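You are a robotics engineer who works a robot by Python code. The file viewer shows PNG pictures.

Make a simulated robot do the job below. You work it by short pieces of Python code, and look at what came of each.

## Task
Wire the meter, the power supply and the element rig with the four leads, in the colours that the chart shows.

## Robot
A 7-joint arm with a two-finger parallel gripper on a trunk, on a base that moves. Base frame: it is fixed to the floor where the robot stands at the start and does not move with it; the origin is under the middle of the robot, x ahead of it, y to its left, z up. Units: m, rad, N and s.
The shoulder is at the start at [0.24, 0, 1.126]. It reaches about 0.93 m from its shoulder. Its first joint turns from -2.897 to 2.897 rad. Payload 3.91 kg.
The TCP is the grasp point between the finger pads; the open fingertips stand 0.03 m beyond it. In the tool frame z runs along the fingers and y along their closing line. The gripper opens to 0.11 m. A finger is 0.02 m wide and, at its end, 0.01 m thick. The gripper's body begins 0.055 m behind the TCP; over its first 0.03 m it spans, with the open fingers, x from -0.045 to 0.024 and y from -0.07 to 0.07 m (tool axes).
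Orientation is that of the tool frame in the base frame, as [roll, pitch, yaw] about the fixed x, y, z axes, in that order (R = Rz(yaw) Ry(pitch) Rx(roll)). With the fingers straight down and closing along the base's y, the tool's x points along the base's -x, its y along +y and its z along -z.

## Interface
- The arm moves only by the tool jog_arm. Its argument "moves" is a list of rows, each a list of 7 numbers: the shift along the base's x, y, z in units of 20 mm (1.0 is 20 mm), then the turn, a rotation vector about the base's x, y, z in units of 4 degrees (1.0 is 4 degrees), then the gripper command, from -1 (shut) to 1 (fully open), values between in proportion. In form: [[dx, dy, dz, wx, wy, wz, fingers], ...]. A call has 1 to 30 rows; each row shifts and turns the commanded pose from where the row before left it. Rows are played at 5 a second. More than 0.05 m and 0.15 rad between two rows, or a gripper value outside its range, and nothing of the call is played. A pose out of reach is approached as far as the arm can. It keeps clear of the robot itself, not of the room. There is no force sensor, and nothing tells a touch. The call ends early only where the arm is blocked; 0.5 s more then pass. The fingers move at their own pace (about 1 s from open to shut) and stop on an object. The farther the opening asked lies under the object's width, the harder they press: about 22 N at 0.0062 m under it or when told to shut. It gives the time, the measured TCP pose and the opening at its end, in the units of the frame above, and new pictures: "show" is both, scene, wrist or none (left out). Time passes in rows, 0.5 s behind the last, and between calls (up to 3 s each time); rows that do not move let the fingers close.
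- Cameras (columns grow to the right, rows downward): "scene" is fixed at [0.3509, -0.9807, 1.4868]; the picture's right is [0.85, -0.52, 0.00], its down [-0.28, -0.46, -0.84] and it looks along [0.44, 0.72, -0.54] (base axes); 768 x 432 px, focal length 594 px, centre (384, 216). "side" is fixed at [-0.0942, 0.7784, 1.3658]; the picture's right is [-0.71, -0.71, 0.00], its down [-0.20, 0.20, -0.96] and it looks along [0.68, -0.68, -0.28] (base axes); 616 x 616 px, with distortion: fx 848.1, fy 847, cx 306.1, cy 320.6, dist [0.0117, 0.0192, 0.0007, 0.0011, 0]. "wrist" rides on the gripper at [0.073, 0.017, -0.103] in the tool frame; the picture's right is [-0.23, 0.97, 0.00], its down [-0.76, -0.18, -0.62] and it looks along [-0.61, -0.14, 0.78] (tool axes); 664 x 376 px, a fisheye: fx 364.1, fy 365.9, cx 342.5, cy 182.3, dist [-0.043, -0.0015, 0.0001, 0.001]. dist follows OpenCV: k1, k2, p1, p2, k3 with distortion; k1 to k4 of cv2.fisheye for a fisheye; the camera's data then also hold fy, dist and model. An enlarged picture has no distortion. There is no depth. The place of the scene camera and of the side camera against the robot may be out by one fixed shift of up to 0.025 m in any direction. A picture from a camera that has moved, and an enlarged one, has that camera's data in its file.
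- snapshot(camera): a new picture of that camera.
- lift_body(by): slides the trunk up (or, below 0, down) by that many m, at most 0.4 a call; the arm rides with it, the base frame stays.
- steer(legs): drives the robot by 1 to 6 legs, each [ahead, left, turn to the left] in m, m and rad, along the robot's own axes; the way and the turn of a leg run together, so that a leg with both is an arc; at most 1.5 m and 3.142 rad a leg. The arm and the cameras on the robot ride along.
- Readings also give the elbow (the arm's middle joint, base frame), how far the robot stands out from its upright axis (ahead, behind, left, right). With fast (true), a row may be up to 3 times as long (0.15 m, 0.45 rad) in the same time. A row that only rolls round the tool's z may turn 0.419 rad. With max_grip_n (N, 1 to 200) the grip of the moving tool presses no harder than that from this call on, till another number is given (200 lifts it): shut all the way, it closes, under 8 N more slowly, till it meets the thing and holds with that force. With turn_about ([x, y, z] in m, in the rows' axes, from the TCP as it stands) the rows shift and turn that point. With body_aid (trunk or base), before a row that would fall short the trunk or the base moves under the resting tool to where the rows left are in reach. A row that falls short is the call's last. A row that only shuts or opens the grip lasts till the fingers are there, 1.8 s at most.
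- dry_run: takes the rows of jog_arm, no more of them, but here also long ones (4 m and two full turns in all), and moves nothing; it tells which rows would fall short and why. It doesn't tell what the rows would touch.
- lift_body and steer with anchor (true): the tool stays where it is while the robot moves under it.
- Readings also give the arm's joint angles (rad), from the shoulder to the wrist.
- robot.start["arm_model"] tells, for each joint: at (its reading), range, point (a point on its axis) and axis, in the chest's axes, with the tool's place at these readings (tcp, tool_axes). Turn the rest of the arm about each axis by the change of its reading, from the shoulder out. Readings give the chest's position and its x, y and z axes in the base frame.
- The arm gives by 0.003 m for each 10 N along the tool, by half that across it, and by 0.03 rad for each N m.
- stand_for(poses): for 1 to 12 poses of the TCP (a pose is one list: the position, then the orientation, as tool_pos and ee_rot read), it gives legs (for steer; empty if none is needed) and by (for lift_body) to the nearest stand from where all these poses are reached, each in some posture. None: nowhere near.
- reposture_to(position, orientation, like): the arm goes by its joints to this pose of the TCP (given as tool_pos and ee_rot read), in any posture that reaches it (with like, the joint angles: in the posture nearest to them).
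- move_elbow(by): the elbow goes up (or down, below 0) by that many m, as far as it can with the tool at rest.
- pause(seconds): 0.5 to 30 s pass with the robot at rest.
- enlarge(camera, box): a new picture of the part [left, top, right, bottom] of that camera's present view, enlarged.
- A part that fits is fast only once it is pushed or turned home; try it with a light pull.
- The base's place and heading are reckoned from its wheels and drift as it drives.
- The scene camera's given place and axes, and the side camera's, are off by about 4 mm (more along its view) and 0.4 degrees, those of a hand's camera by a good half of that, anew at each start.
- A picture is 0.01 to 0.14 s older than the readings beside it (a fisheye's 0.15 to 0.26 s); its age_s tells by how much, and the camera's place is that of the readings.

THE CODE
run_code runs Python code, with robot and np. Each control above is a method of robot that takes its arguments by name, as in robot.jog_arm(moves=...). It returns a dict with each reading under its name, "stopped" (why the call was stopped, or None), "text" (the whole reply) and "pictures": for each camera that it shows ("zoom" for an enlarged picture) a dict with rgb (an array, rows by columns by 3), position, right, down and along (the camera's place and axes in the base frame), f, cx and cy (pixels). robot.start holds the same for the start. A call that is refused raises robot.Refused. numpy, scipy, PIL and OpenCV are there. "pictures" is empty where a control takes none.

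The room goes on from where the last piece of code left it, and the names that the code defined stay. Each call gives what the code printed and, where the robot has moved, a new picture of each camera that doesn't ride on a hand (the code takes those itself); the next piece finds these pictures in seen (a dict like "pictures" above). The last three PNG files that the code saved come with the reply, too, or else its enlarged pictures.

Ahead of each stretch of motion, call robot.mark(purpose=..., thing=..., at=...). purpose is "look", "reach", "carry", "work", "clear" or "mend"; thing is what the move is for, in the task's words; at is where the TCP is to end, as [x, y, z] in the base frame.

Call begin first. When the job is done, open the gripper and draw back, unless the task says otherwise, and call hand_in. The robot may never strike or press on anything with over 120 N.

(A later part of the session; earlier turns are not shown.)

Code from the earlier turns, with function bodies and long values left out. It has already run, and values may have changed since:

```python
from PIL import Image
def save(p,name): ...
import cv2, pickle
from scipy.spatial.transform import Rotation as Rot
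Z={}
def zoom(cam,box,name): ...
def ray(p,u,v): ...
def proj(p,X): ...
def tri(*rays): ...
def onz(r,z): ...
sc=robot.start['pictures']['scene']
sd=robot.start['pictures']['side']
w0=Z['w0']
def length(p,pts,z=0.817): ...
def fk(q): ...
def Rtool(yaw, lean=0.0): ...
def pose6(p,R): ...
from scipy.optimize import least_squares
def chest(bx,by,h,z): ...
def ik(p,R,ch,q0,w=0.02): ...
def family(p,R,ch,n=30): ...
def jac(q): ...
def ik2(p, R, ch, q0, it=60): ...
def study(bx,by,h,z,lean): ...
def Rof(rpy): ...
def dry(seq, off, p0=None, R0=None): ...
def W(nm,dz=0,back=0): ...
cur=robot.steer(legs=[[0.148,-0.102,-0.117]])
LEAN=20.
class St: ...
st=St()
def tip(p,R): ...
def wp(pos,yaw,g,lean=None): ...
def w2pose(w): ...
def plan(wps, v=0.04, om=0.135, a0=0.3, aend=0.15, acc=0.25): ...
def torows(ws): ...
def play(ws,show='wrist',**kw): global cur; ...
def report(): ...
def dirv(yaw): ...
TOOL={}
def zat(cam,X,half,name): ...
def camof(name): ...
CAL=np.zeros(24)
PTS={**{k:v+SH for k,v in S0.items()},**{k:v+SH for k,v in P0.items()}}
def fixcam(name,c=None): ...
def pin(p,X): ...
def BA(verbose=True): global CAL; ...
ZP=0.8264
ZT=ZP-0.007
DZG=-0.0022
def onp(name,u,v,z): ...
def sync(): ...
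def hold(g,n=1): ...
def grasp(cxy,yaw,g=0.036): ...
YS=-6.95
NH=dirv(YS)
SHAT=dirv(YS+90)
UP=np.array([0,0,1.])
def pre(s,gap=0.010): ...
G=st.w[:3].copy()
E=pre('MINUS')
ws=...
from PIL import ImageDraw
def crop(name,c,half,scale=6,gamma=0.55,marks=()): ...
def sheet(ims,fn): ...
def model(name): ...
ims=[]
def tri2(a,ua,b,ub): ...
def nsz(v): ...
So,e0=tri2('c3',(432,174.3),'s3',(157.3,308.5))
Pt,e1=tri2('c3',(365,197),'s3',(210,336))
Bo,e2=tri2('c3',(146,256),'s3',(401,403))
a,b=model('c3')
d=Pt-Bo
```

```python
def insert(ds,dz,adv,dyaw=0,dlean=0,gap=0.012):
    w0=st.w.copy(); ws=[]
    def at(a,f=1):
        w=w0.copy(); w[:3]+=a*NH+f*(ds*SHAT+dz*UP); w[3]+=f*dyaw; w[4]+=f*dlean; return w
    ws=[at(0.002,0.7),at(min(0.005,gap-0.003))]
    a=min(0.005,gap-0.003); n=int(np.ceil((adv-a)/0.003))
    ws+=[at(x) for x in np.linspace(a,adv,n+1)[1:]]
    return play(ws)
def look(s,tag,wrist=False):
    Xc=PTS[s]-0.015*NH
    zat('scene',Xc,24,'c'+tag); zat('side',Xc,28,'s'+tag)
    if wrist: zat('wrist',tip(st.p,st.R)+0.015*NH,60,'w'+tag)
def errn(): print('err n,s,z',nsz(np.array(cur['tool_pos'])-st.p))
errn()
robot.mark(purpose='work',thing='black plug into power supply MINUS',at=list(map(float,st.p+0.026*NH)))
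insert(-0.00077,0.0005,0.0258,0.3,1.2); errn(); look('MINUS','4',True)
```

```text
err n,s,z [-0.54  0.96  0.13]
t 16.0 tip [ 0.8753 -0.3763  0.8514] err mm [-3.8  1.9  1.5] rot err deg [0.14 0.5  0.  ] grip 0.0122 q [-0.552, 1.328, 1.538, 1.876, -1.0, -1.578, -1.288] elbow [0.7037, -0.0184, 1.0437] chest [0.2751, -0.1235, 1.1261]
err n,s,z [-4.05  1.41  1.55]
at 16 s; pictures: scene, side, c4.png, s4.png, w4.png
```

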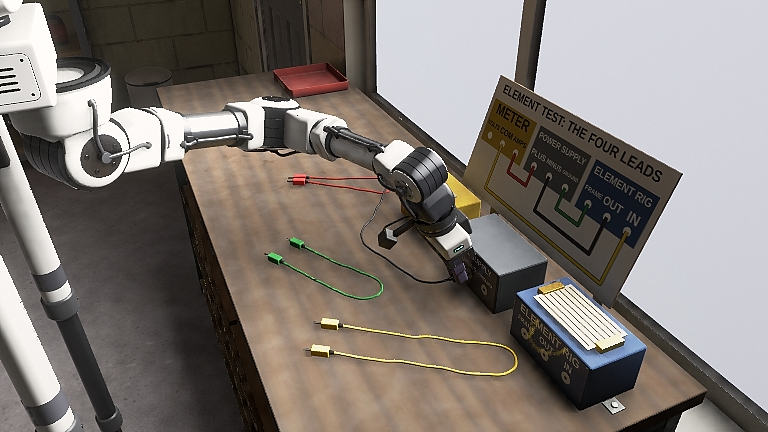

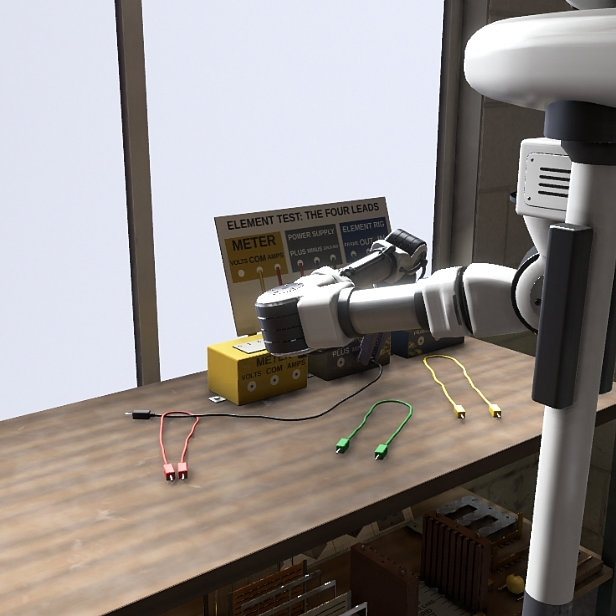

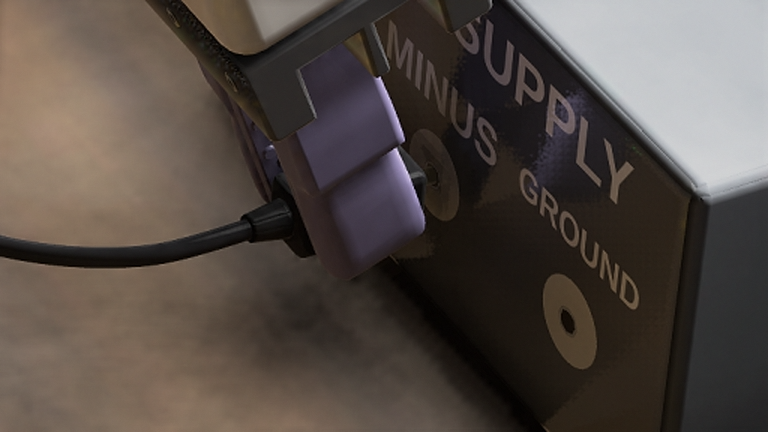

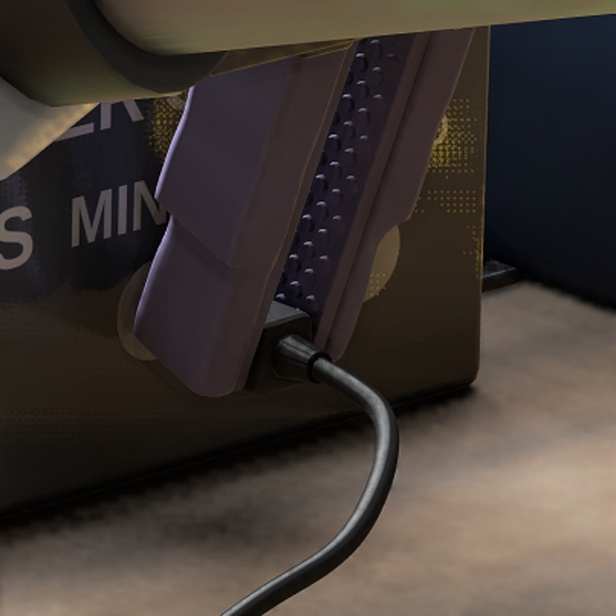

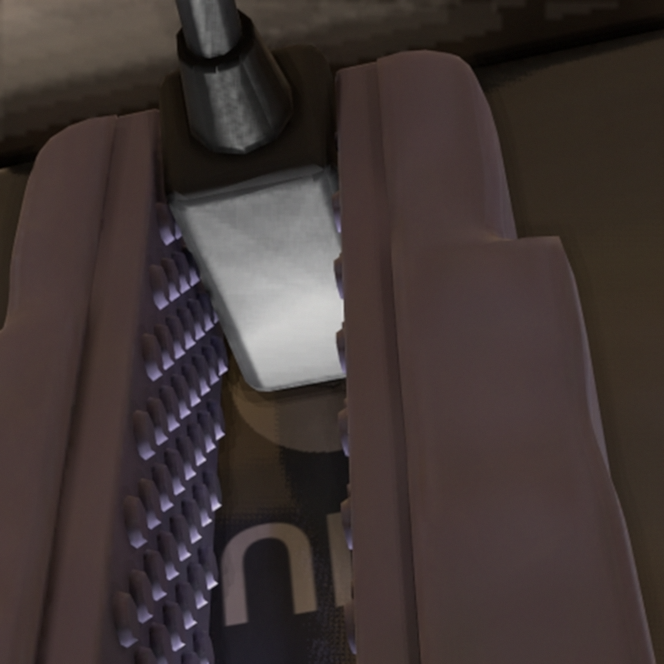

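```python
Bo4,e=tri2('c4',(249,228),'s4',(318,368)); print('boot-socket',nsz(Bo4-So),e,'moved',nsz(Bo4-Bo),'tool moved',nsz(tip(*TOOL['c4'][:2])-tip(*TOOL['c3'][:2])))
sheet([crop('c4',(420,180),55,6,0.5),crop('c3',(330,210),55,6,0.5)],'m.png')
```

```text
boot-socket [-40.31  -0.08   0.4 ] [2.767509804926566e-05, 2.7675098049428357e-05] moved [21.52 -1.03  0.09] tool moved [21.99 -0.32  1.8 ]
at 16 s; pictures: m.png
```

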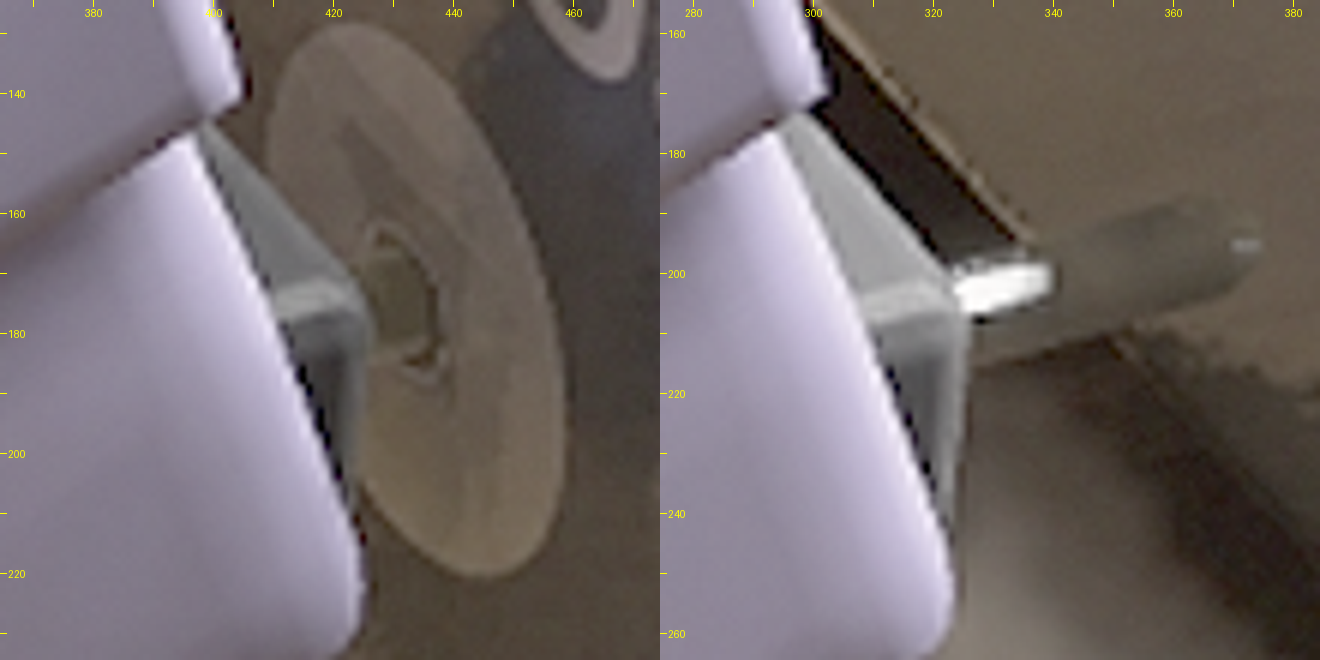

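```python
def rel(steps,g=None,**kw):
    # steps: list of (n,s,z) offsets from the present commanded pose
    ws=[]
    for a in steps:
        w=st.w.copy(); w[:3]+=a[0]*NH+a[1]*SHAT+a[2]*UP
        if g is not None: w[5]=g
        ws.append(w)
    return play(ws,**kw)
rel([(0.002,0,-0.0003),(0.004,0,-0.0006),(0.0055,0,-0.0007)]); errn(); look('MINUS','5',True)
```

```text
t 16.8 tip [ 0.8785 -0.3784  0.8494] err mm [-6.2  0.5  0.2] rot err deg [ 0.08  0.45 -0.02] grip 0.0122 q [-0.548, 1.328, 1.536, 1.861, -1.0, -1.569, -1.276] elbow [0.707, -0.0183, 1.0402] chest [0.275, -0.1236, 1.1261]
err n,s,z [-6.22 -0.3   0.25]
at 17 s; pictures: scene, side, c5.png, s5.png, w5.png
```

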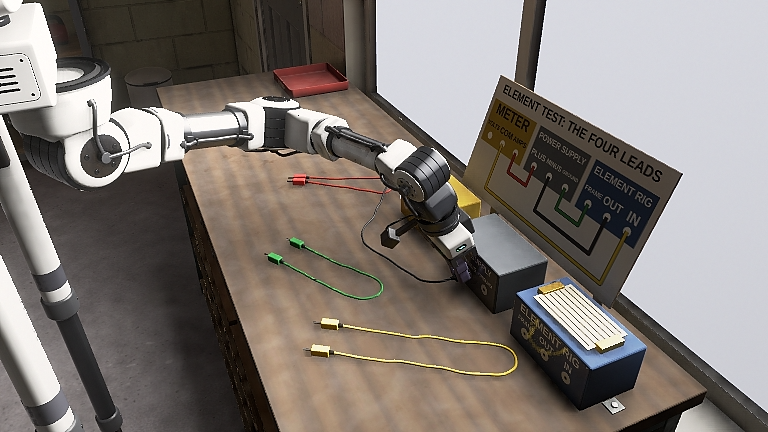

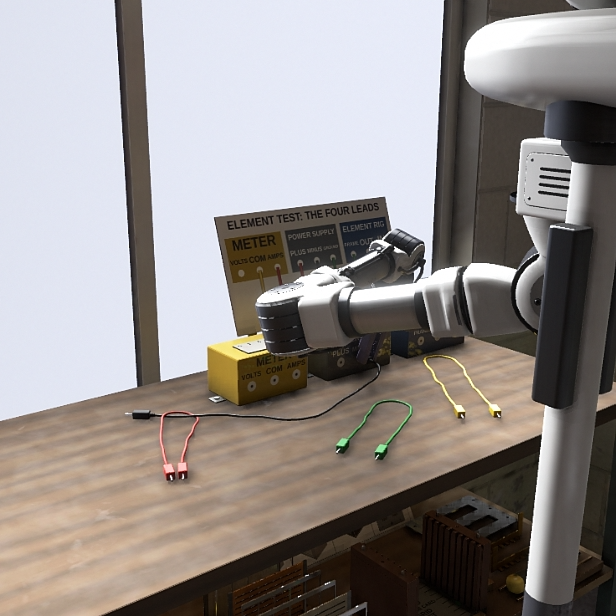

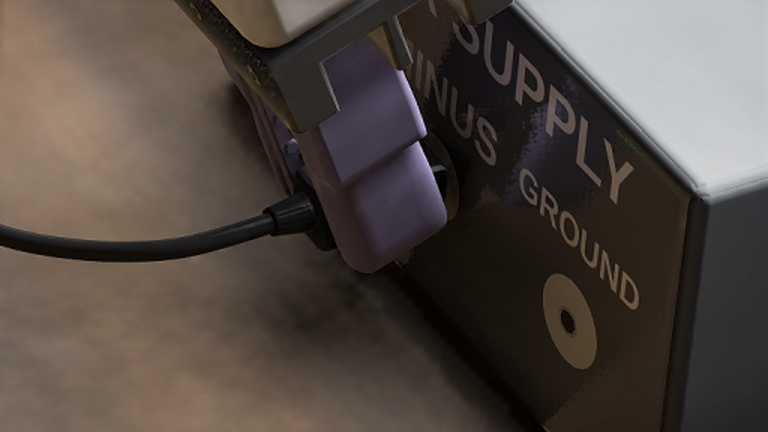

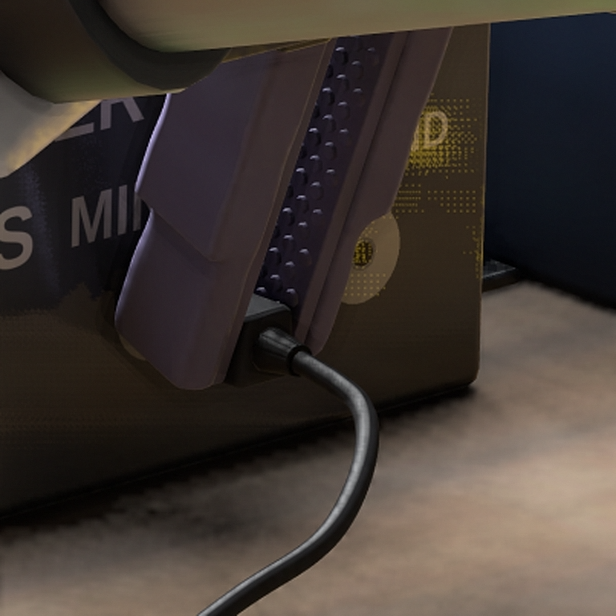

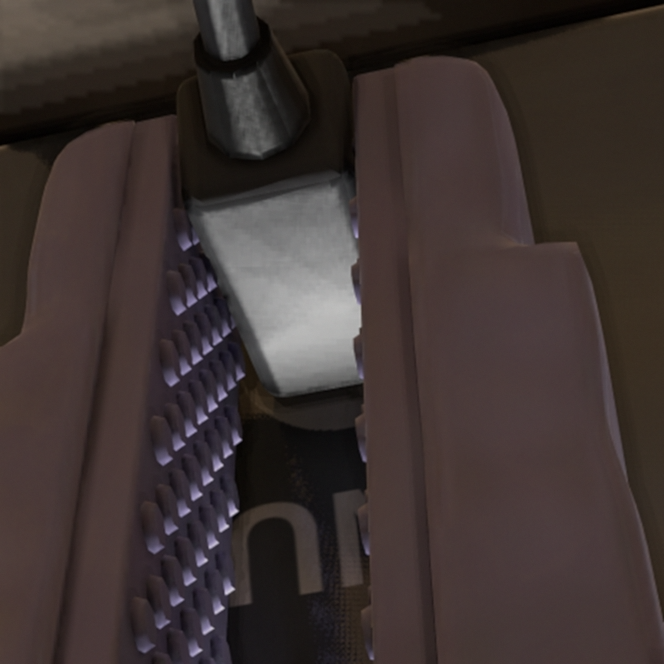

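```python
Bo5,e=tri2('c5',(271,222),'s5',(298,361)); print('boot-socket',nsz(Bo5-So),e,'moved',nsz(Bo5-Bo4),'tool moved',nsz(tip(*TOOL['c5'][:2])-tip(*TOOL['c4'][:2])))
p=fixcam('c5')
mk=[(pin(p,So+g*NH+sy*0.0065*SHAT+sz*0.0065*UP),(255,0,0)) for g in (0,) for sy in (-1,1) for sz in (-1,1)]
sheet([crop('c5',(430,180),55,6,0.5,mk),crop('c5',(300,215),55,6,0.5)],'m.png')
```

```text
boot-socket [-35.47  -0.03   0.26] [8.429005743688837e-05, 8.429005743710205e-05] moved [ 4.84  0.04 -0.14] tool moved [ 3.36 -1.74 -1.99]
at 17 s; pictures: m.png
```

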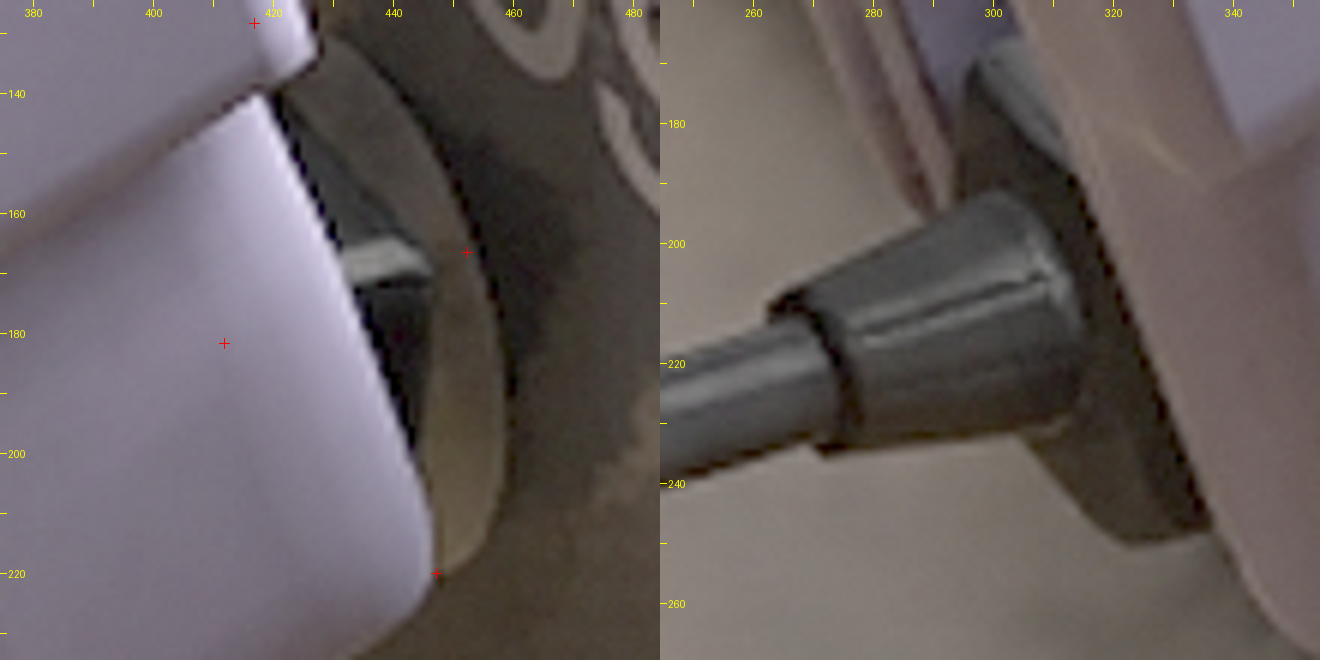

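```python
rel([(0.0015,0,0)]); errn(); look('MINUS','6')
def shift(a,b,c,half=18):
    A=cv2.cvtColor(np.asarray(Z[a]['rgb']).astype('uint8'),cv2.COLOR_RGB2GRAY).astype('float32'); B=cv2.cvtColor(np.asarray(Z[b]['rgb']).astype('uint8'),cv2.COLOR_RGB2GRAY).astype('float32')
    u,v=int(c[0]),int(c[1]); T_=A[v-half:v+half,u-half:u+half]; m=30
    Rr=cv2.matchTemplate(B[v-half-m:v+half+m,u-half-m:u+half+m],T_,cv2.TM_CCOEFF_NORMED); _,mx,_,(x,y)=cv2.minMaxLoc(Rr)
    def sub(a,b,c): return 0.5*(a-c)/(a-2*b+c)
    return round(x-m+sub(*Rr[y,x-1:x+2]),2),round(y-m+sub(*Rr[y-1:y+2,x]),2),round(mx,2)
print('boot',shift('c5','c6',(280,218)),shift('s5','s6',(290,357)),'finger',shift('c5','c6',(365,262)),'ground',shift('c5','c6',(567,320)))
```

```text
t 17.2 tip [ 0.8785 -0.3785  0.8495] err mm [-7.6  0.5  0.3] rot err deg [0.15 0.56 0.  ] grip 0.0122 q [-0.546, 1.328, 1.536, 1.857, -1.002, -1.571, -1.274] elbow [0.707, -0.0183, 1.0402] chest [0.2746, -0.1234, 1.1262]
err n,s,z [-7.61 -0.39  0.35]
boot (np.float32(0.83), np.float32(-0.33), 0.97) (np.float32(-0.68), np.float32(-0.47), 0.98) finger (np.float32(1.31), np.float32(-0.29), 0.97) ground (np.float32(0.01), np.float32(-0.0), 1.0)
at 17 s; pictures: scene, side, c6.png, s6.png
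```

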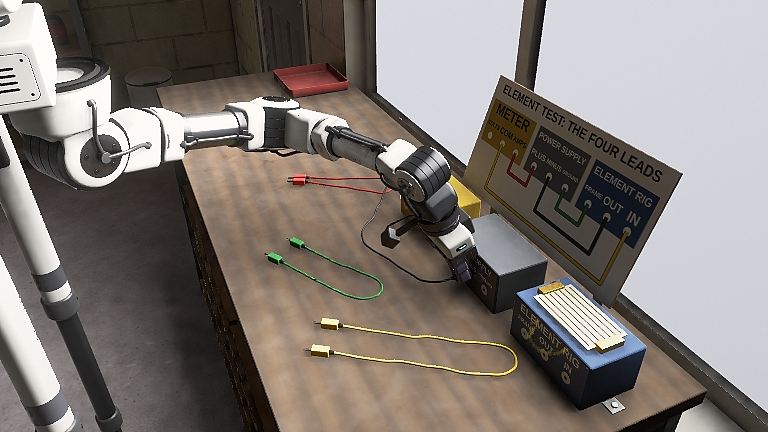

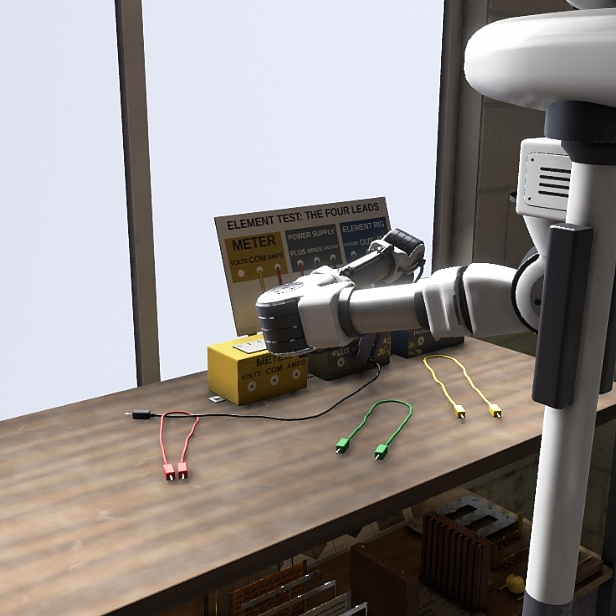

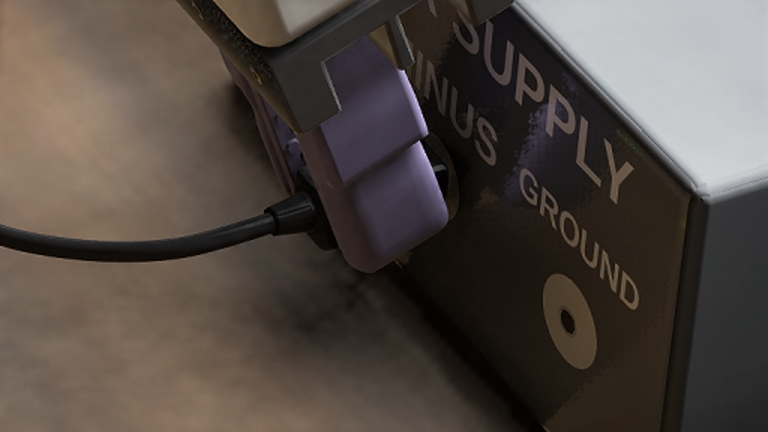

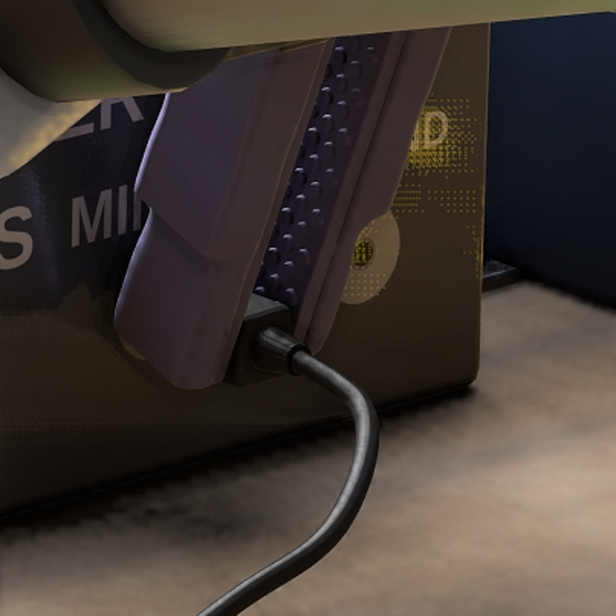

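```python
robot.mark(purpose='work',thing='light pull on the black plug in MINUS',at=list(map(float,st.p-0.0076*NH)))
rel([(-0.004,0,0.0004),(-0.0076,0,0.0007)]); errn(); look('MINUS','7')
print('boot',shift('c5','c7',(280,218)),shift('s5','s7',(290,357)),'finger',shift('c5','c7',(365,262)))
zoom('side',[115,395,215,495],'s7r')
```

```text
t 17.8 tip [ 0.8786 -0.3784  0.8493] err mm [-0.3 -0.3 -0.7] rot err deg [ 0.03 -0.    0.1 ] grip 0.0122 q [-0.55, 1.325, 1.536, 1.869, -0.99, -1.571, -1.281] elbow [0.7052, -0.0194, 1.042] chest [0.2747, -0.1233, 1.1257]
err n,s,z [-0.22 -0.32 -0.65]
boot (np.float32(1.01), np.float32(0.71), 0.96) (np.float32(-0.66), np.float32(0.88), 0.96) finger (np.float32(1.36), np.float32(0.2), 0.98)
at 18 s; pictures: scene, side, c7.png, s7.png, s7r.png
```

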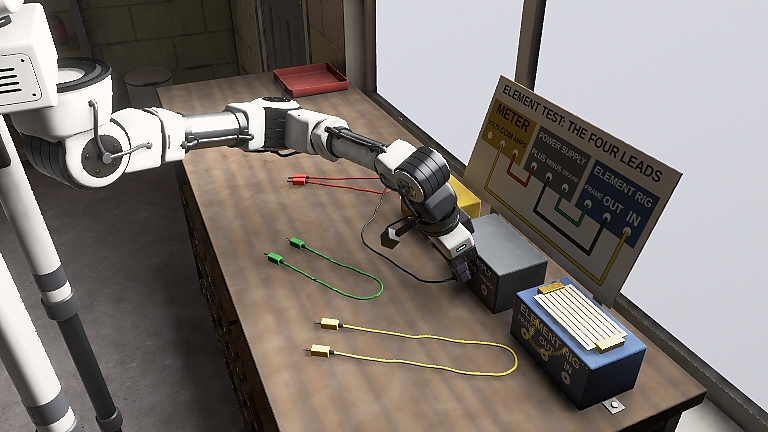

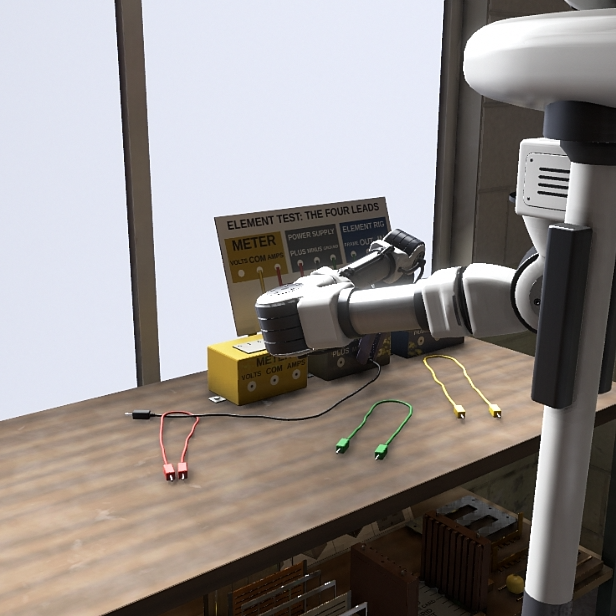

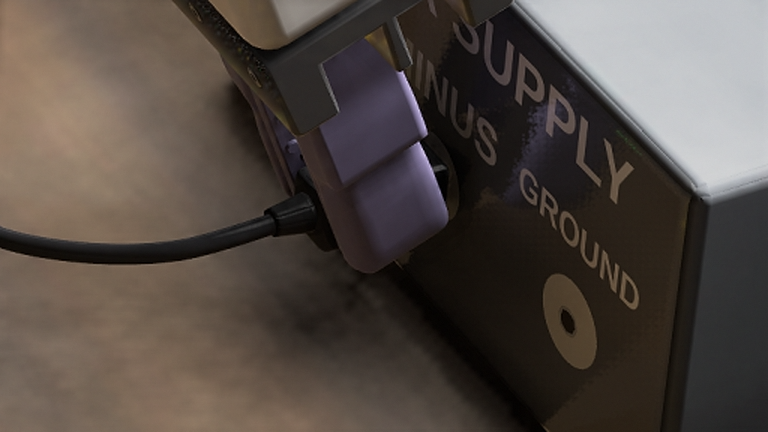

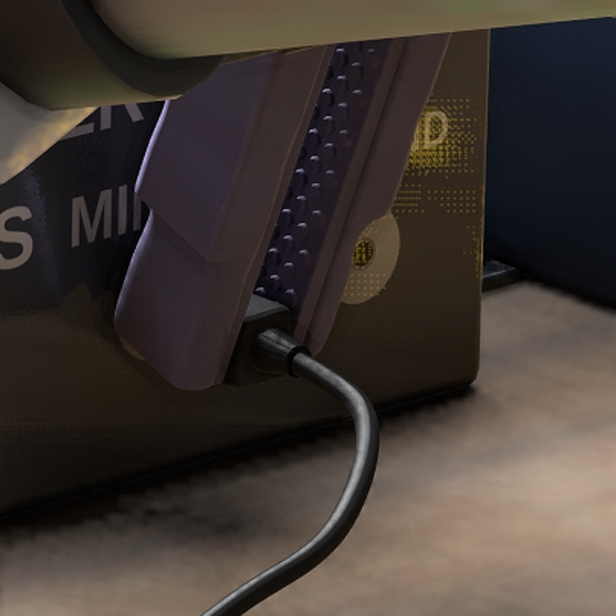

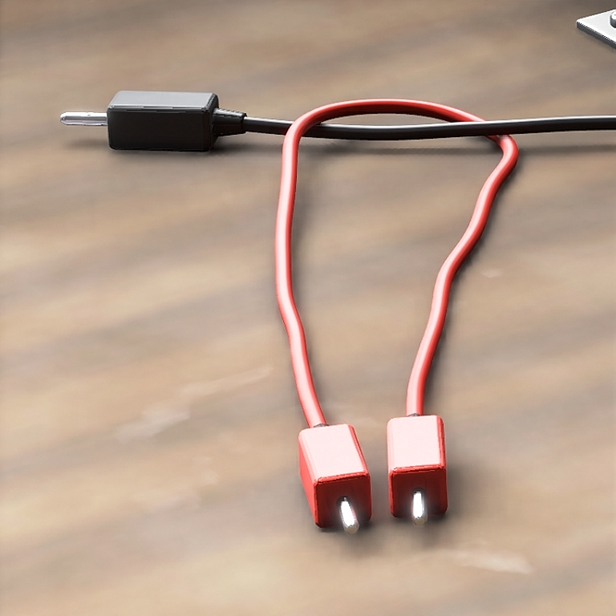

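```python
zoom('scene',[280,165,335,196],'c7r'); zoom('side',[155,450,197,492],'s7rr')
```

```text
at 18 s; pictures: c7r.png, s7rr.png
```

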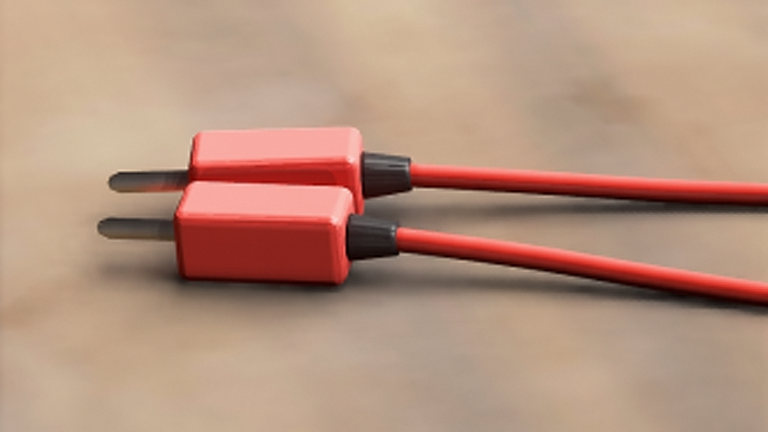

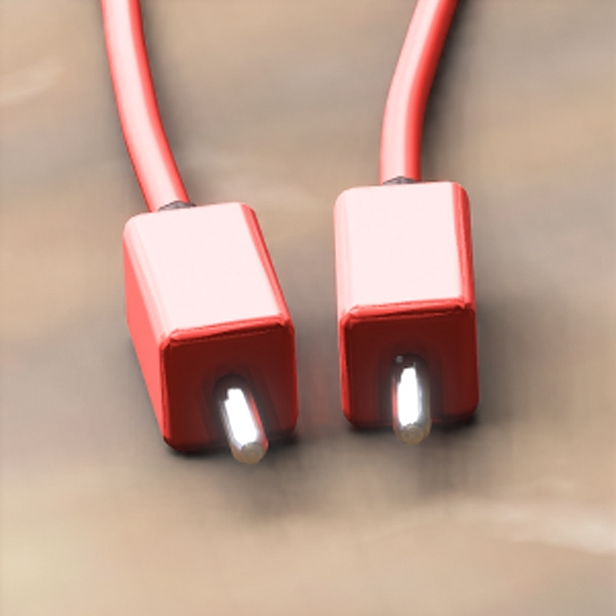

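```python
def yawof(d): return np.degrees(np.arctan2(d[1],d[0]))
R_={}
for k,t,b,st_,fc,rc in [('r1',(109,182),(411,174),(249,452),(228,328),(186,207)),('r2',(97,228),(396,240),(412,430),(407,307),(400,184))]:
    a=onp('c7r',*t,ZP); c=onp('c7r',*b,ZP); print(k,'scene',a,c,yawof(a-c),np.linalg.norm(a-c))
    print('   tri tip',tri2('c7r',t,'s7rr',st_))
    f=onp('s7rr',*fc,ZP+0.0062); r=onp('s7rr',*rc,ZP+0.0062); print('   side top',f,r,yawof(f-r),np.linalg.norm(f-r))
    R_[k]=(a,c)
print('boot distance',np.linalg.norm(R_['r1'][1]-R_['r2'][1]))
a=onp('s7r',61,119,ZP);b=onp('s7r',245,123,ZP);print('b1',a,b,yawof(a-b),np.linalg.norm(a-b))
print('red tip',onp('s7r',380,104,ZT+0.002),'cross',onp('s7r',298,128,ZT+0.003),onp('s7r',500,128,ZT+0.003))
print('black',[onz(ray(fixcam('s7r')|{k:sd[k] for k in('f','fy','cx','cy','dist','model')},u,v),ZT+0.002)[:2] for u,v in [(230,416),(280,421),(320,418),(345,403)]])
```

```text
r1 scene [0.7781 0.1425 0.8264] [0.8217 0.1188 0.8264] 151.47763784510087 0.049643297420860384
   tri tip (array([0.7782, 0.1429, 0.826 ]), [0.00018899800088474847, 0.0001889980008844788])
   side top [0.789  0.1368 0.8326] [0.8127 0.1243 0.8326] 152.08097754335978 0.02679162657623579
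r2 scene [0.7702 0.1292 0.8264] [0.8101 0.0999 0.8264] 143.7307992813981 0.049514921412113
   tri tip (array([0.7704, 0.1297, 0.8261]), [6.285159019849581e-06, 6.285159019797631e-06])
   side top [0.7806 0.1222 0.8326] [0.8021 0.1066 0.8326] 144.14412590407082 0.026571740247500458
boot distance 0.022150217964233575
b1 [1.0218 0.0569 0.8264] [0.985  0.0238 0.8264] 41.93597581818802 0.04953728583014817
red tip [ 0.9799 -0.0166  0.8214] cross [0.9801 0.0104 0.8224] [ 0.942  -0.0279  0.8224]
black [array([ 0.9036, -0.068 ]), array([ 0.8304, -0.1122]), array([ 0.793 , -0.1672]), array([ 0.8079, -0.2445])]
at 18 s; pictures: none, as the robot has not moved
```

```python
def release(g=0.030):
    w=st.w.copy(); w[:3]+=0.0007*NH; w[5]=g
    return [w,w.copy()]
def chain(first,wps,**kw):
    keep=st.w.copy(); st.w=np.array(first[-1]); ws=plan(wps,**kw); st.w=keep; return list(first)+ws
def go(ws,**kw):
    ok=True
    sub=ws if len(ws)<=30 else [ws[i] for i in np.unique(np.linspace(0,len(ws)-1,30).round().astype(int))]
    d=robot.dry_run(moves=torows(sub)); print(len(ws),d['text'])
    if not d['text'].startswith('every'): raise RuntimeError('not in reach')
    return play(ws,**kw)
def tcp(w): return list(map(float,w2pose(w)[0]))
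yr=151.8; B=np.array([0.8217,0.119,0])-0.0045*dirv(yr)
G=st.w[:3].copy()
robot.mark(purpose='clear',thing='black plug in MINUS',at=tcp(wp(G+[-0.015,0,0.05],YS,0)))
play(release(),show='none')
ws=plan([wp(G+[-0.012,0,0.05],YS,0.03),wp([0.81,-0.25,0.93],35,0.025,16),wp([0.81,0.07,0.92],125,0.014,10),wp([B[0],B[1],0.875],yr,0.011,8),wp([B[0],B[1],0.842],yr,0.011,8)],v=0.045,om=0.145)
robot.mark(purpose='reach',thing='red lead, sleeve of the upper plug',at=tcp(ws[-1]))
go(ws)
Xc=np.array([B[0],B[1],0.835])
zat('scene',Xc,24,'c8'); zat('side',Xc,28,'s8'); zat('wrist',tip(st.p,st.R)+[0,0,-0.01],60,'w8')
```

```text
t 18.8 tip [ 0.8773 -0.3784  0.8508] err mm [-2.2 -0.1  0.8] rot err deg [-0.08  0.01 -0.01] grip 0.0302 q [-0.552, 1.325, 1.536, 1.874, -0.988, -1.573, -1.285] elbow [0.7032, -0.0162, 1.0393] chest [0.275, -0.1233, 1.1267]
24 every row is in reach
t 24.1 tip [0.8244 0.1174 0.842 ] err mm [-1.1  0.4 -0. ] rot err deg [ 0.2   0.18 -0.  ] grip 0.0115 q [-1.403, 1.391, 1.539, 1.662, -1.374, -1.759, -3.011] elbow [0.5087, 0.1962, 1.0654] chest [0.2749, -0.123, 1.1278]
at 24 s; pictures: scene, side, c8.png, s8.png, w8.png
```

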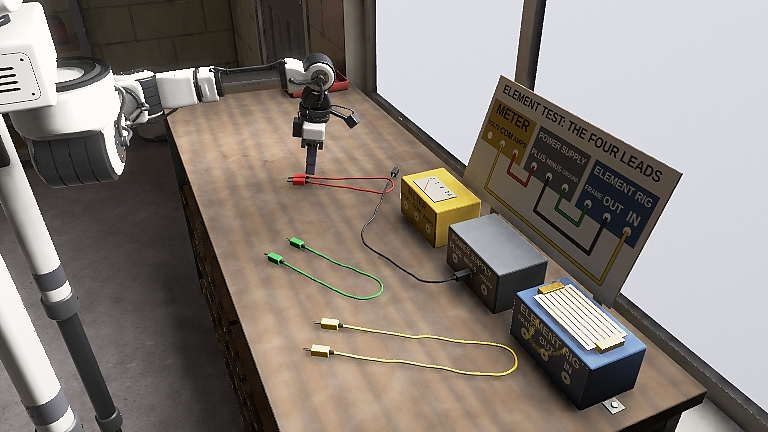

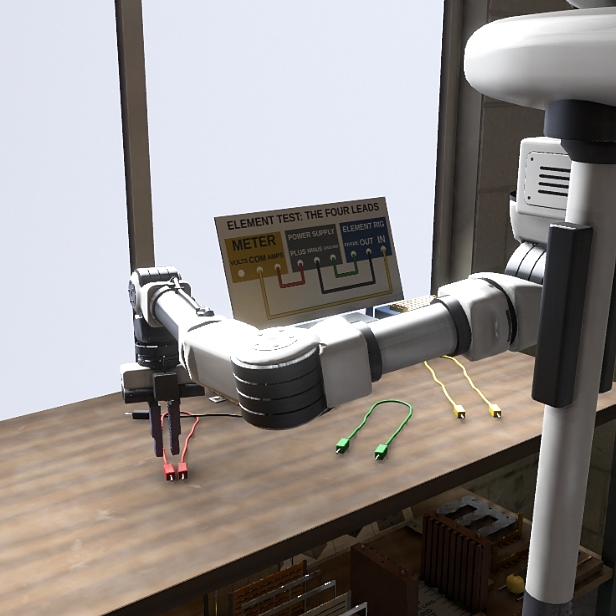

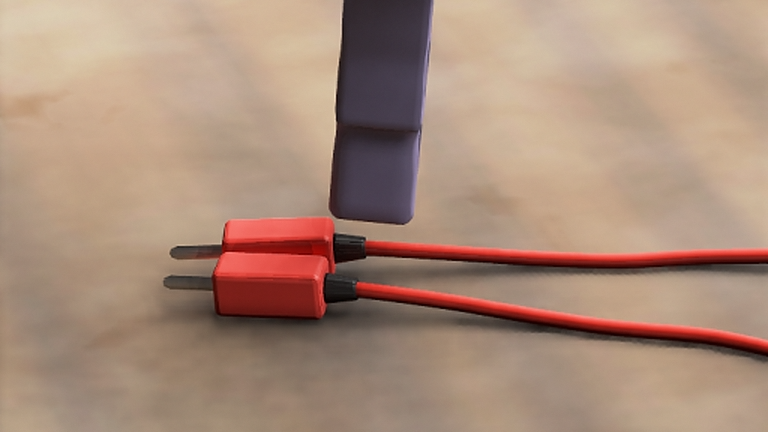

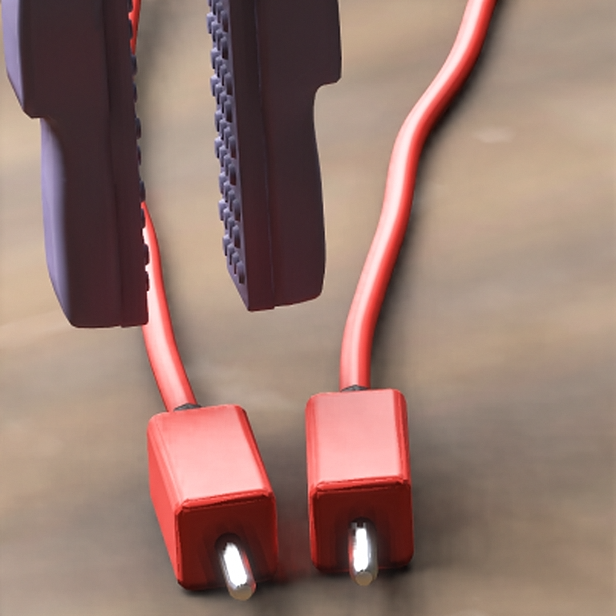

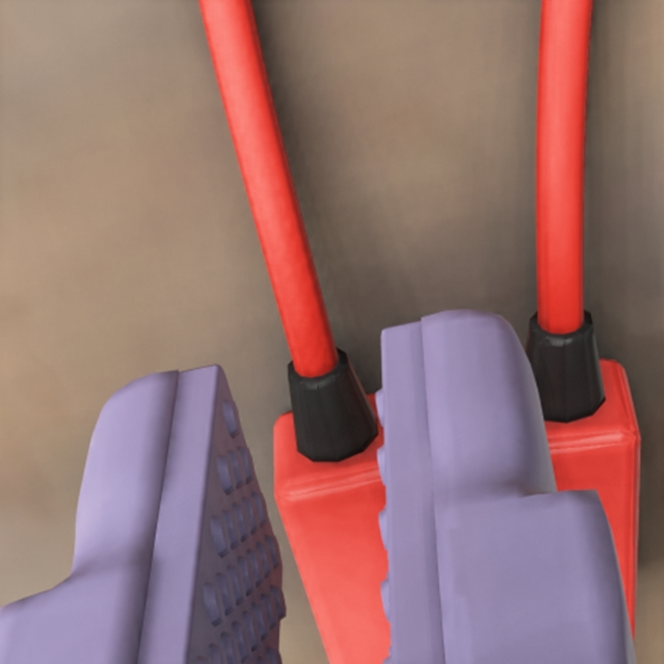

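```python
def fingers(name):
    tp,tR,g=TOOL[name]; p=fixcam(name)
    return {(sx,sy):np.round(pin(p,tp+tR@np.array([sx*0.01,sy*(g/2+CAL[22]),0.03])),1) for sx in(-1,1) for sy in(-1,1)}
for n in ('w8','s8','c8'): print(n,fingers(n))
tp,tR,g=TOOL['w8']; t0=tip(tp,tR)
def loc(X,yaw): d=X-t0; return np.round(np.array([d@dirv(yaw),d@dirv(yaw+90),d[2]])*1e3,1)
print('wrist r1 boot end',loc(onp('w8',316,368,ZP),yr),'r2 boot end',loc(onp('w8',561,326,ZP),yr))
print('fixed r1',loc(R_['r1'][1],yr),'r2',loc(R_['r2'][1],yr))
print('cords',loc(onp('w8',225,0,ZP-0.003),yr),loc(onp('w8',565,0,ZP-0.003),yr))
```

```text
w8 {(-1, -1): array([295.2, 570.7]), (-1, 1): array([449.6, 540.5]), (1, -1): array([232.4, 359.7]), (1, 1): array([398.9, 324.3])}
s8 {(-1, -1): array([139.8, 325. ]), (-1, 1): array([242.1, 312.2]), (1, -1): array([119.9, 281.5]), (1, 1): array([220.7, 269.1])}
c8 {(-1, -1): array([335.2, 177.1]), (-1, 1): array([332.3, 201.9]), (1, -1): array([413.8, 184.8]), (1, 1): array([411.6, 209.6])}
wrist r1 boot end [  2.3  -2.6 -15.6] r2 boot end [  3.2  18.7 -15.6]
fixed r1 [  3.1   0.  -15.6] r2 [  4.4  22.2 -15.6]
cords [-29.9  -1.8 -18.6] [-23.8  23.3 -18.6]
at 24 s; pictures: none, as the robot has not moved
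```

```python
MOUNT_R=Rof(robot.start['ee_rot']).T@np.array([w0['right'],w0['down'],w0['along']]).T
MOUNT_P=Rof(robot.start['ee_rot']).T@(np.array(w0['position'])-np.array(robot.start['tool_pos']))
def toolfromcam(p):
    A=np.array([p['right'],p['down'],p['along']]).T; R=A@MOUNT_R.T; return np.array(p['position'])-R@MOUNT_P,R
tp2,tR2=toolfromcam(Z['w8']); print('settled - reading',(tp2-TOOL['w8'][0])*1e3,np.degrees(Rot.from_matrix(tR2@TOOL['w8'][1].T).as_rotvec()))
def zat(cam,X,half,name):
    wpic=robot.snapshot(camera='wrist')['pictures']['wrist']
    base={'scene':sc,'side':sd}.get(cam,wpic)
    if cam!='wrist': X=np.array(X)-CAL[18:21]
    u,v=proj(base,X)[0]; H,Wd=base['rgb'].shape[:2]
    hx=half*(Wd/H if cam=='scene' else 1)
    box=[int(round(max(0,u-hx))),int(round(max(0,v-half))),int(round(min(Wd,u+hx))),int(round(min(H,v+half)))]
    p=zoom(cam,box,name); TOOL[name]=(*toolfromcam(p if cam=='wrist' else wpic),cur['grip_width']); return p
G=st.w[:3]-0.0011*dirv(yr+90)-0.0015*dirv(yr); G[2]-=0.0197
ws=plan([wp(G+[0,0,0.012],yr,0.011,8),wp(G,yr,0.011,8)],v=0.008,aend=0.3,a0=0.5,acc=0.4)
robot.mark(purpose='reach',thing='red lead, sleeve of the upper plug',at=tcp(ws[-1]))
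play(ws+[ws[-1],wp(G,yr,0,8)]); errn()
if cur['grip_width']<0.009 and not cur['stopped']:
    G2=G+0.022*dirv(yr-90)
    ws=plan([wp(G+[0,0,0.005]+0.004*dirv(yr-90),yr-2,0,8),wp(G2+[0,0,0.005]-0.004*dirv(yr-90),142,0,8),wp(G2,140,0,8)],v=0.009,aend=0.4,a0=0.5,acc=0.4)
    robot.mark(purpose='mend',thing='red plug, drawn apart from its twin to make room for a finger',at=tcp(ws[-1]))
    play(ws+[wp(G2,140,0.028,8)]*2)
Xc=st.w[:3]+0.02*dirv(140)
zat('scene',Xc,24,'c9'); zat('side',Xc,30,'s9'); zat('wrist',Xc,80,'w9')
```

```text
settled - reading [-2.4324  0.1531 -0.5262] [ 0.0539  0.0184 -0.0363]
t 26.0 tip [0.8265 0.1169 0.8224] err mm [-0.9 -0.4  0.1] rot err deg [ 0.2   0.18 -0.  ] grip 0.0057 q [-1.4, 1.363, 1.56, 1.646, -1.344, -1.737, -3.0] elbow [0.5062, 0.1948, 1.0508] chest [0.2748, -0.1231, 1.1278]
err n,s,z [-0.84 -0.47  0.09]
t 27.9 tip [0.8372 0.1375 0.8223] err mm [-0.6  1.  -0. ] rot err deg [0.1  0.17 0.18] grip 0.0278 q [-1.388, 1.379, 1.566, 1.59, -1.325, -1.712, -2.754] elbow [0.5108, 0.1932, 1.0589] chest [0.2748, -0.1231, 1.1278]
at 28 s; pictures: scene, side, c9.png, s9.png, w9.png
```

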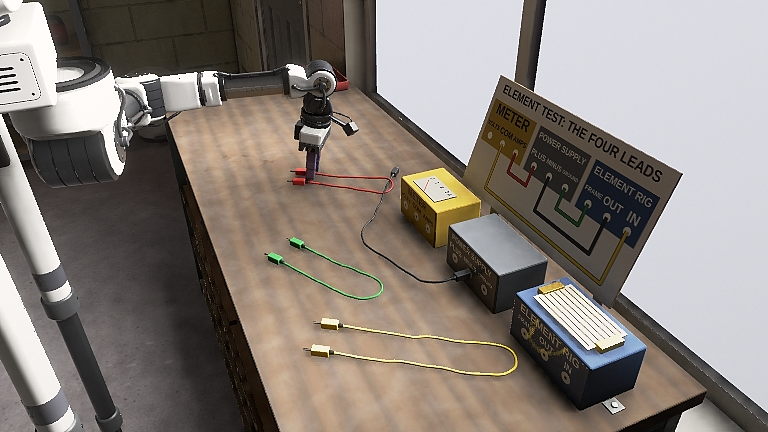

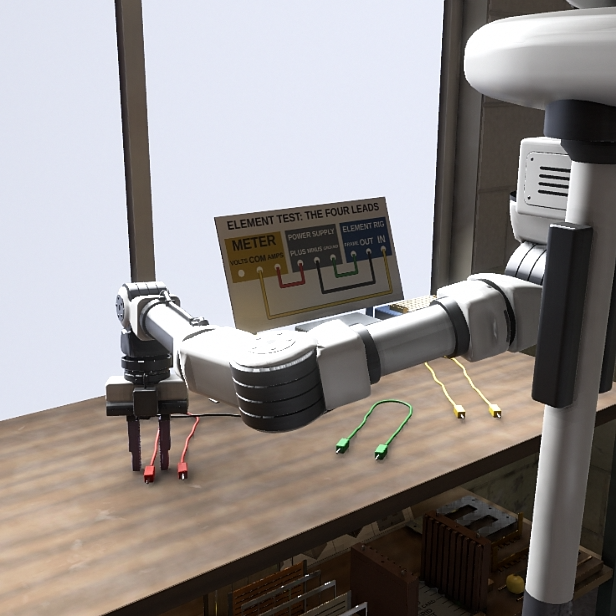

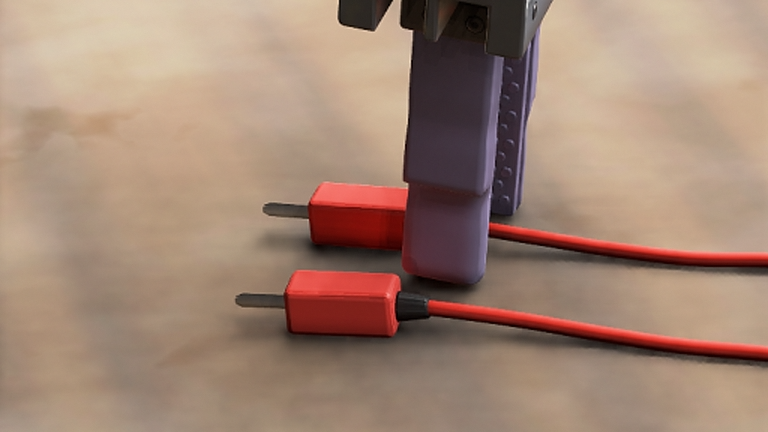

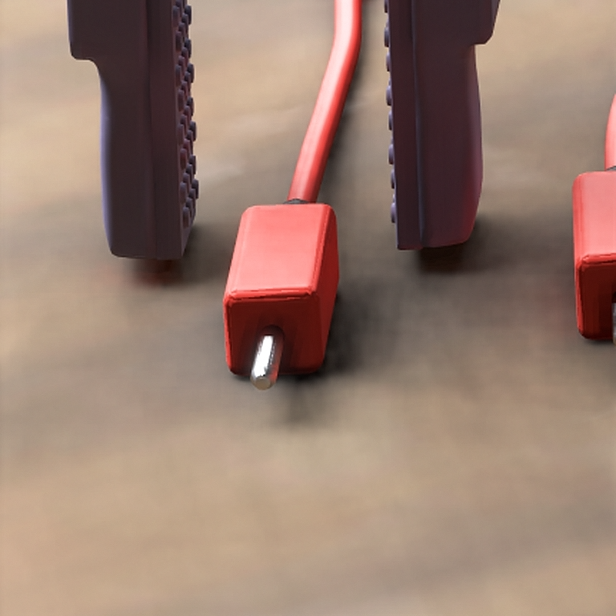

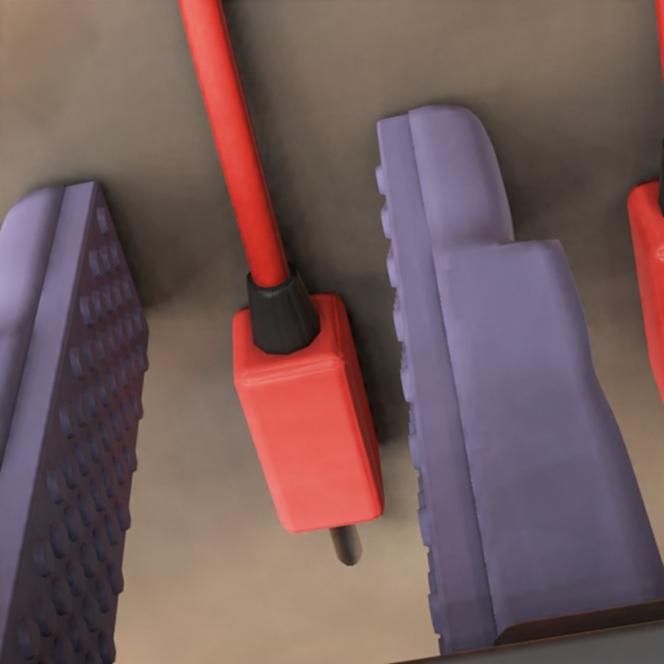

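```python
for n in ('w1z','w2z','w3z','w8'): TOOL[n]=(*toolfromcam(Z[n]),TOOL[n][2])
WF=[('w1z',1,-1,98,433),('w1z',1,1,354,378),('w8',1,-1,218,365),('w8',1,1,381,328),('w9',1,-1,96,181),('w9',1,1,376,122),('w3z',1,-1,176,145),('w3z',1,1,354,104),('w2z',1,-1,183,264),('w2z',1,1,359,225)]
def fw(x):
    c=CAL.copy(); c[12:18]=x[:6]; r=[]
    for n,sx,sy,u,v in WF:
        tp,tR,g=TOOL[n]; r+=list(pin(fixcam(n,c),tp+tR@np.array([sx*0.01,sy*(g/2+x[6]),0.03]))-[u,v])
    return np.r_[np.array(r)/1.5,x[:3]/0.002,x[3:6]/0.004,(x[6]-0.0008)/0.0005]
s=least_squares(fw,np.r_[CAL[12:18],0.0008],x_scale=0.001); print(s.x*1e3,np.round(s.fun[:20]*1.5,1)); CAL[12:18]=s.x[:6]
def wloc(name,u,v,dz):
    # point seen at (u,v), dz above the fingertip centre: (along pin, left, up) from the fingertip centre, in m
    tp,tR,g=TOOL[name]; t0=tip(tp,tR); X=onp(name,u,v,t0[2]+dz); y=yawof(-tR[:,0]); d=X-t0
    return np.array([d@dirv(y),d@dirv(y+90),d[2]])
dz=ZP-st.w[2]; print('dz',dz)
a=wloc('w9',349,564,dz); b=wloc('w9',268,280,dz); print(a*1e3,b*1e3,yawof(a-b),np.linalg.norm(a-b))
print('w8 check',wloc('w8',316,368,-0.0156)*1e3)
print('scene tip',onp('c9',263,208,ZP),'cmd tip',st.w[:3], 'r2',onp('c9',236,300,ZP),onp('c9',428,308,ZP))
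print(fingers('s9'))
```

```text
[-0.3237  2.3552  0.7783 -2.2874  0.0308  1.4334  0.7754] [-0.1 -0.3 -1.  -0.2 -0.  -0.7  1.   1.   0.  -0.4  0.2 -1.7 -0.4 -0.8
 -0.1  1.8  0.  -0.3  0.   0.8]
dz 0.0040999999999997705
[51.9501 -0.2041  4.1   ] [2.9657 0.361  4.1   ] -0.6609134929631758 0.04898766078531256
w8 check [  2.1688  -1.3197 -15.6   ]
scene tip [0.7962 0.1707 0.8264] cmd tip [0.8379 0.1365 0.8223] r2 [0.7705 0.1291 0.8264] [0.8102 0.0999 0.8264]
{(-1, -1): array([164.8, 261.7]), (-1, 1): array([381., 253.]), (1, -1): array([179.3, 216. ]), (1, 1): array([391.9, 207.6])}
at 28 s; pictures: none, as the robot has not moved
```

```python
G=st.w[:3]+0.0243*dirv(140); yr=139.4
ws=plan([wp(G,yr,0.028,8)],v=0.01,aend=0.4,a0=0.5,acc=0.4)
robot.mark(purpose='reach',thing='red lead, upper plug',at=tcp(ws[-1]))
play(ws+[ws[-1],wp(G,yr,0,8)],show='none')
assert 0.0105<cur['grip_width']<0.014
LEAN=8.; DZG=-0.0041
zat('wrist',tip(st.p,st.R),60,'w10g')
E=pre('AMPS')
ws=plan([wp(G+[0.003,-0.003,0.075],yr-8,0),wp([0.84,0.04,0.93],80,0),wp([0.81,-0.15,0.91],15,0),wp(E-0.025*NH+[0,0,0.008],YS,0),wp(E,YS,0)],v=0.036,om=0.145,aend=0.1,acc=0.2)
robot.mark(purpose='carry',thing='red lead to meter AMPS',at=tcp(ws[-1]))
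go(ws); look('AMPS','10',True)
```

```text
t 29.7 tip [0.8188 0.1515 0.8226] err mm [-0.4 -0.6  0.3] rot err deg [ 0.02  0.16 -0.01] grip 0.0121 q [-1.45, 1.375, 1.567, 1.634, -1.319, -1.717, -2.721] elbow [0.4903, 0.1994, 1.0575] chest [0.2748, -0.1231, 1.1278]
23 every row is in reach
t 34.8 tip [ 0.8721 -0.2234  0.8478] err mm [-0.3  0.3  0.3] rot err deg [-0.17 -0.17  0.36] grip 0.0121 q [-0.888, 1.464, 1.614, 1.908, -1.335, -1.489, -1.023] elbow [0.6565, 0.0906, 1.089] chest [0.2747, -0.1231, 1.1273]
at 35 s; pictures: scene, side, c10.png, s10.png, w10.png
```

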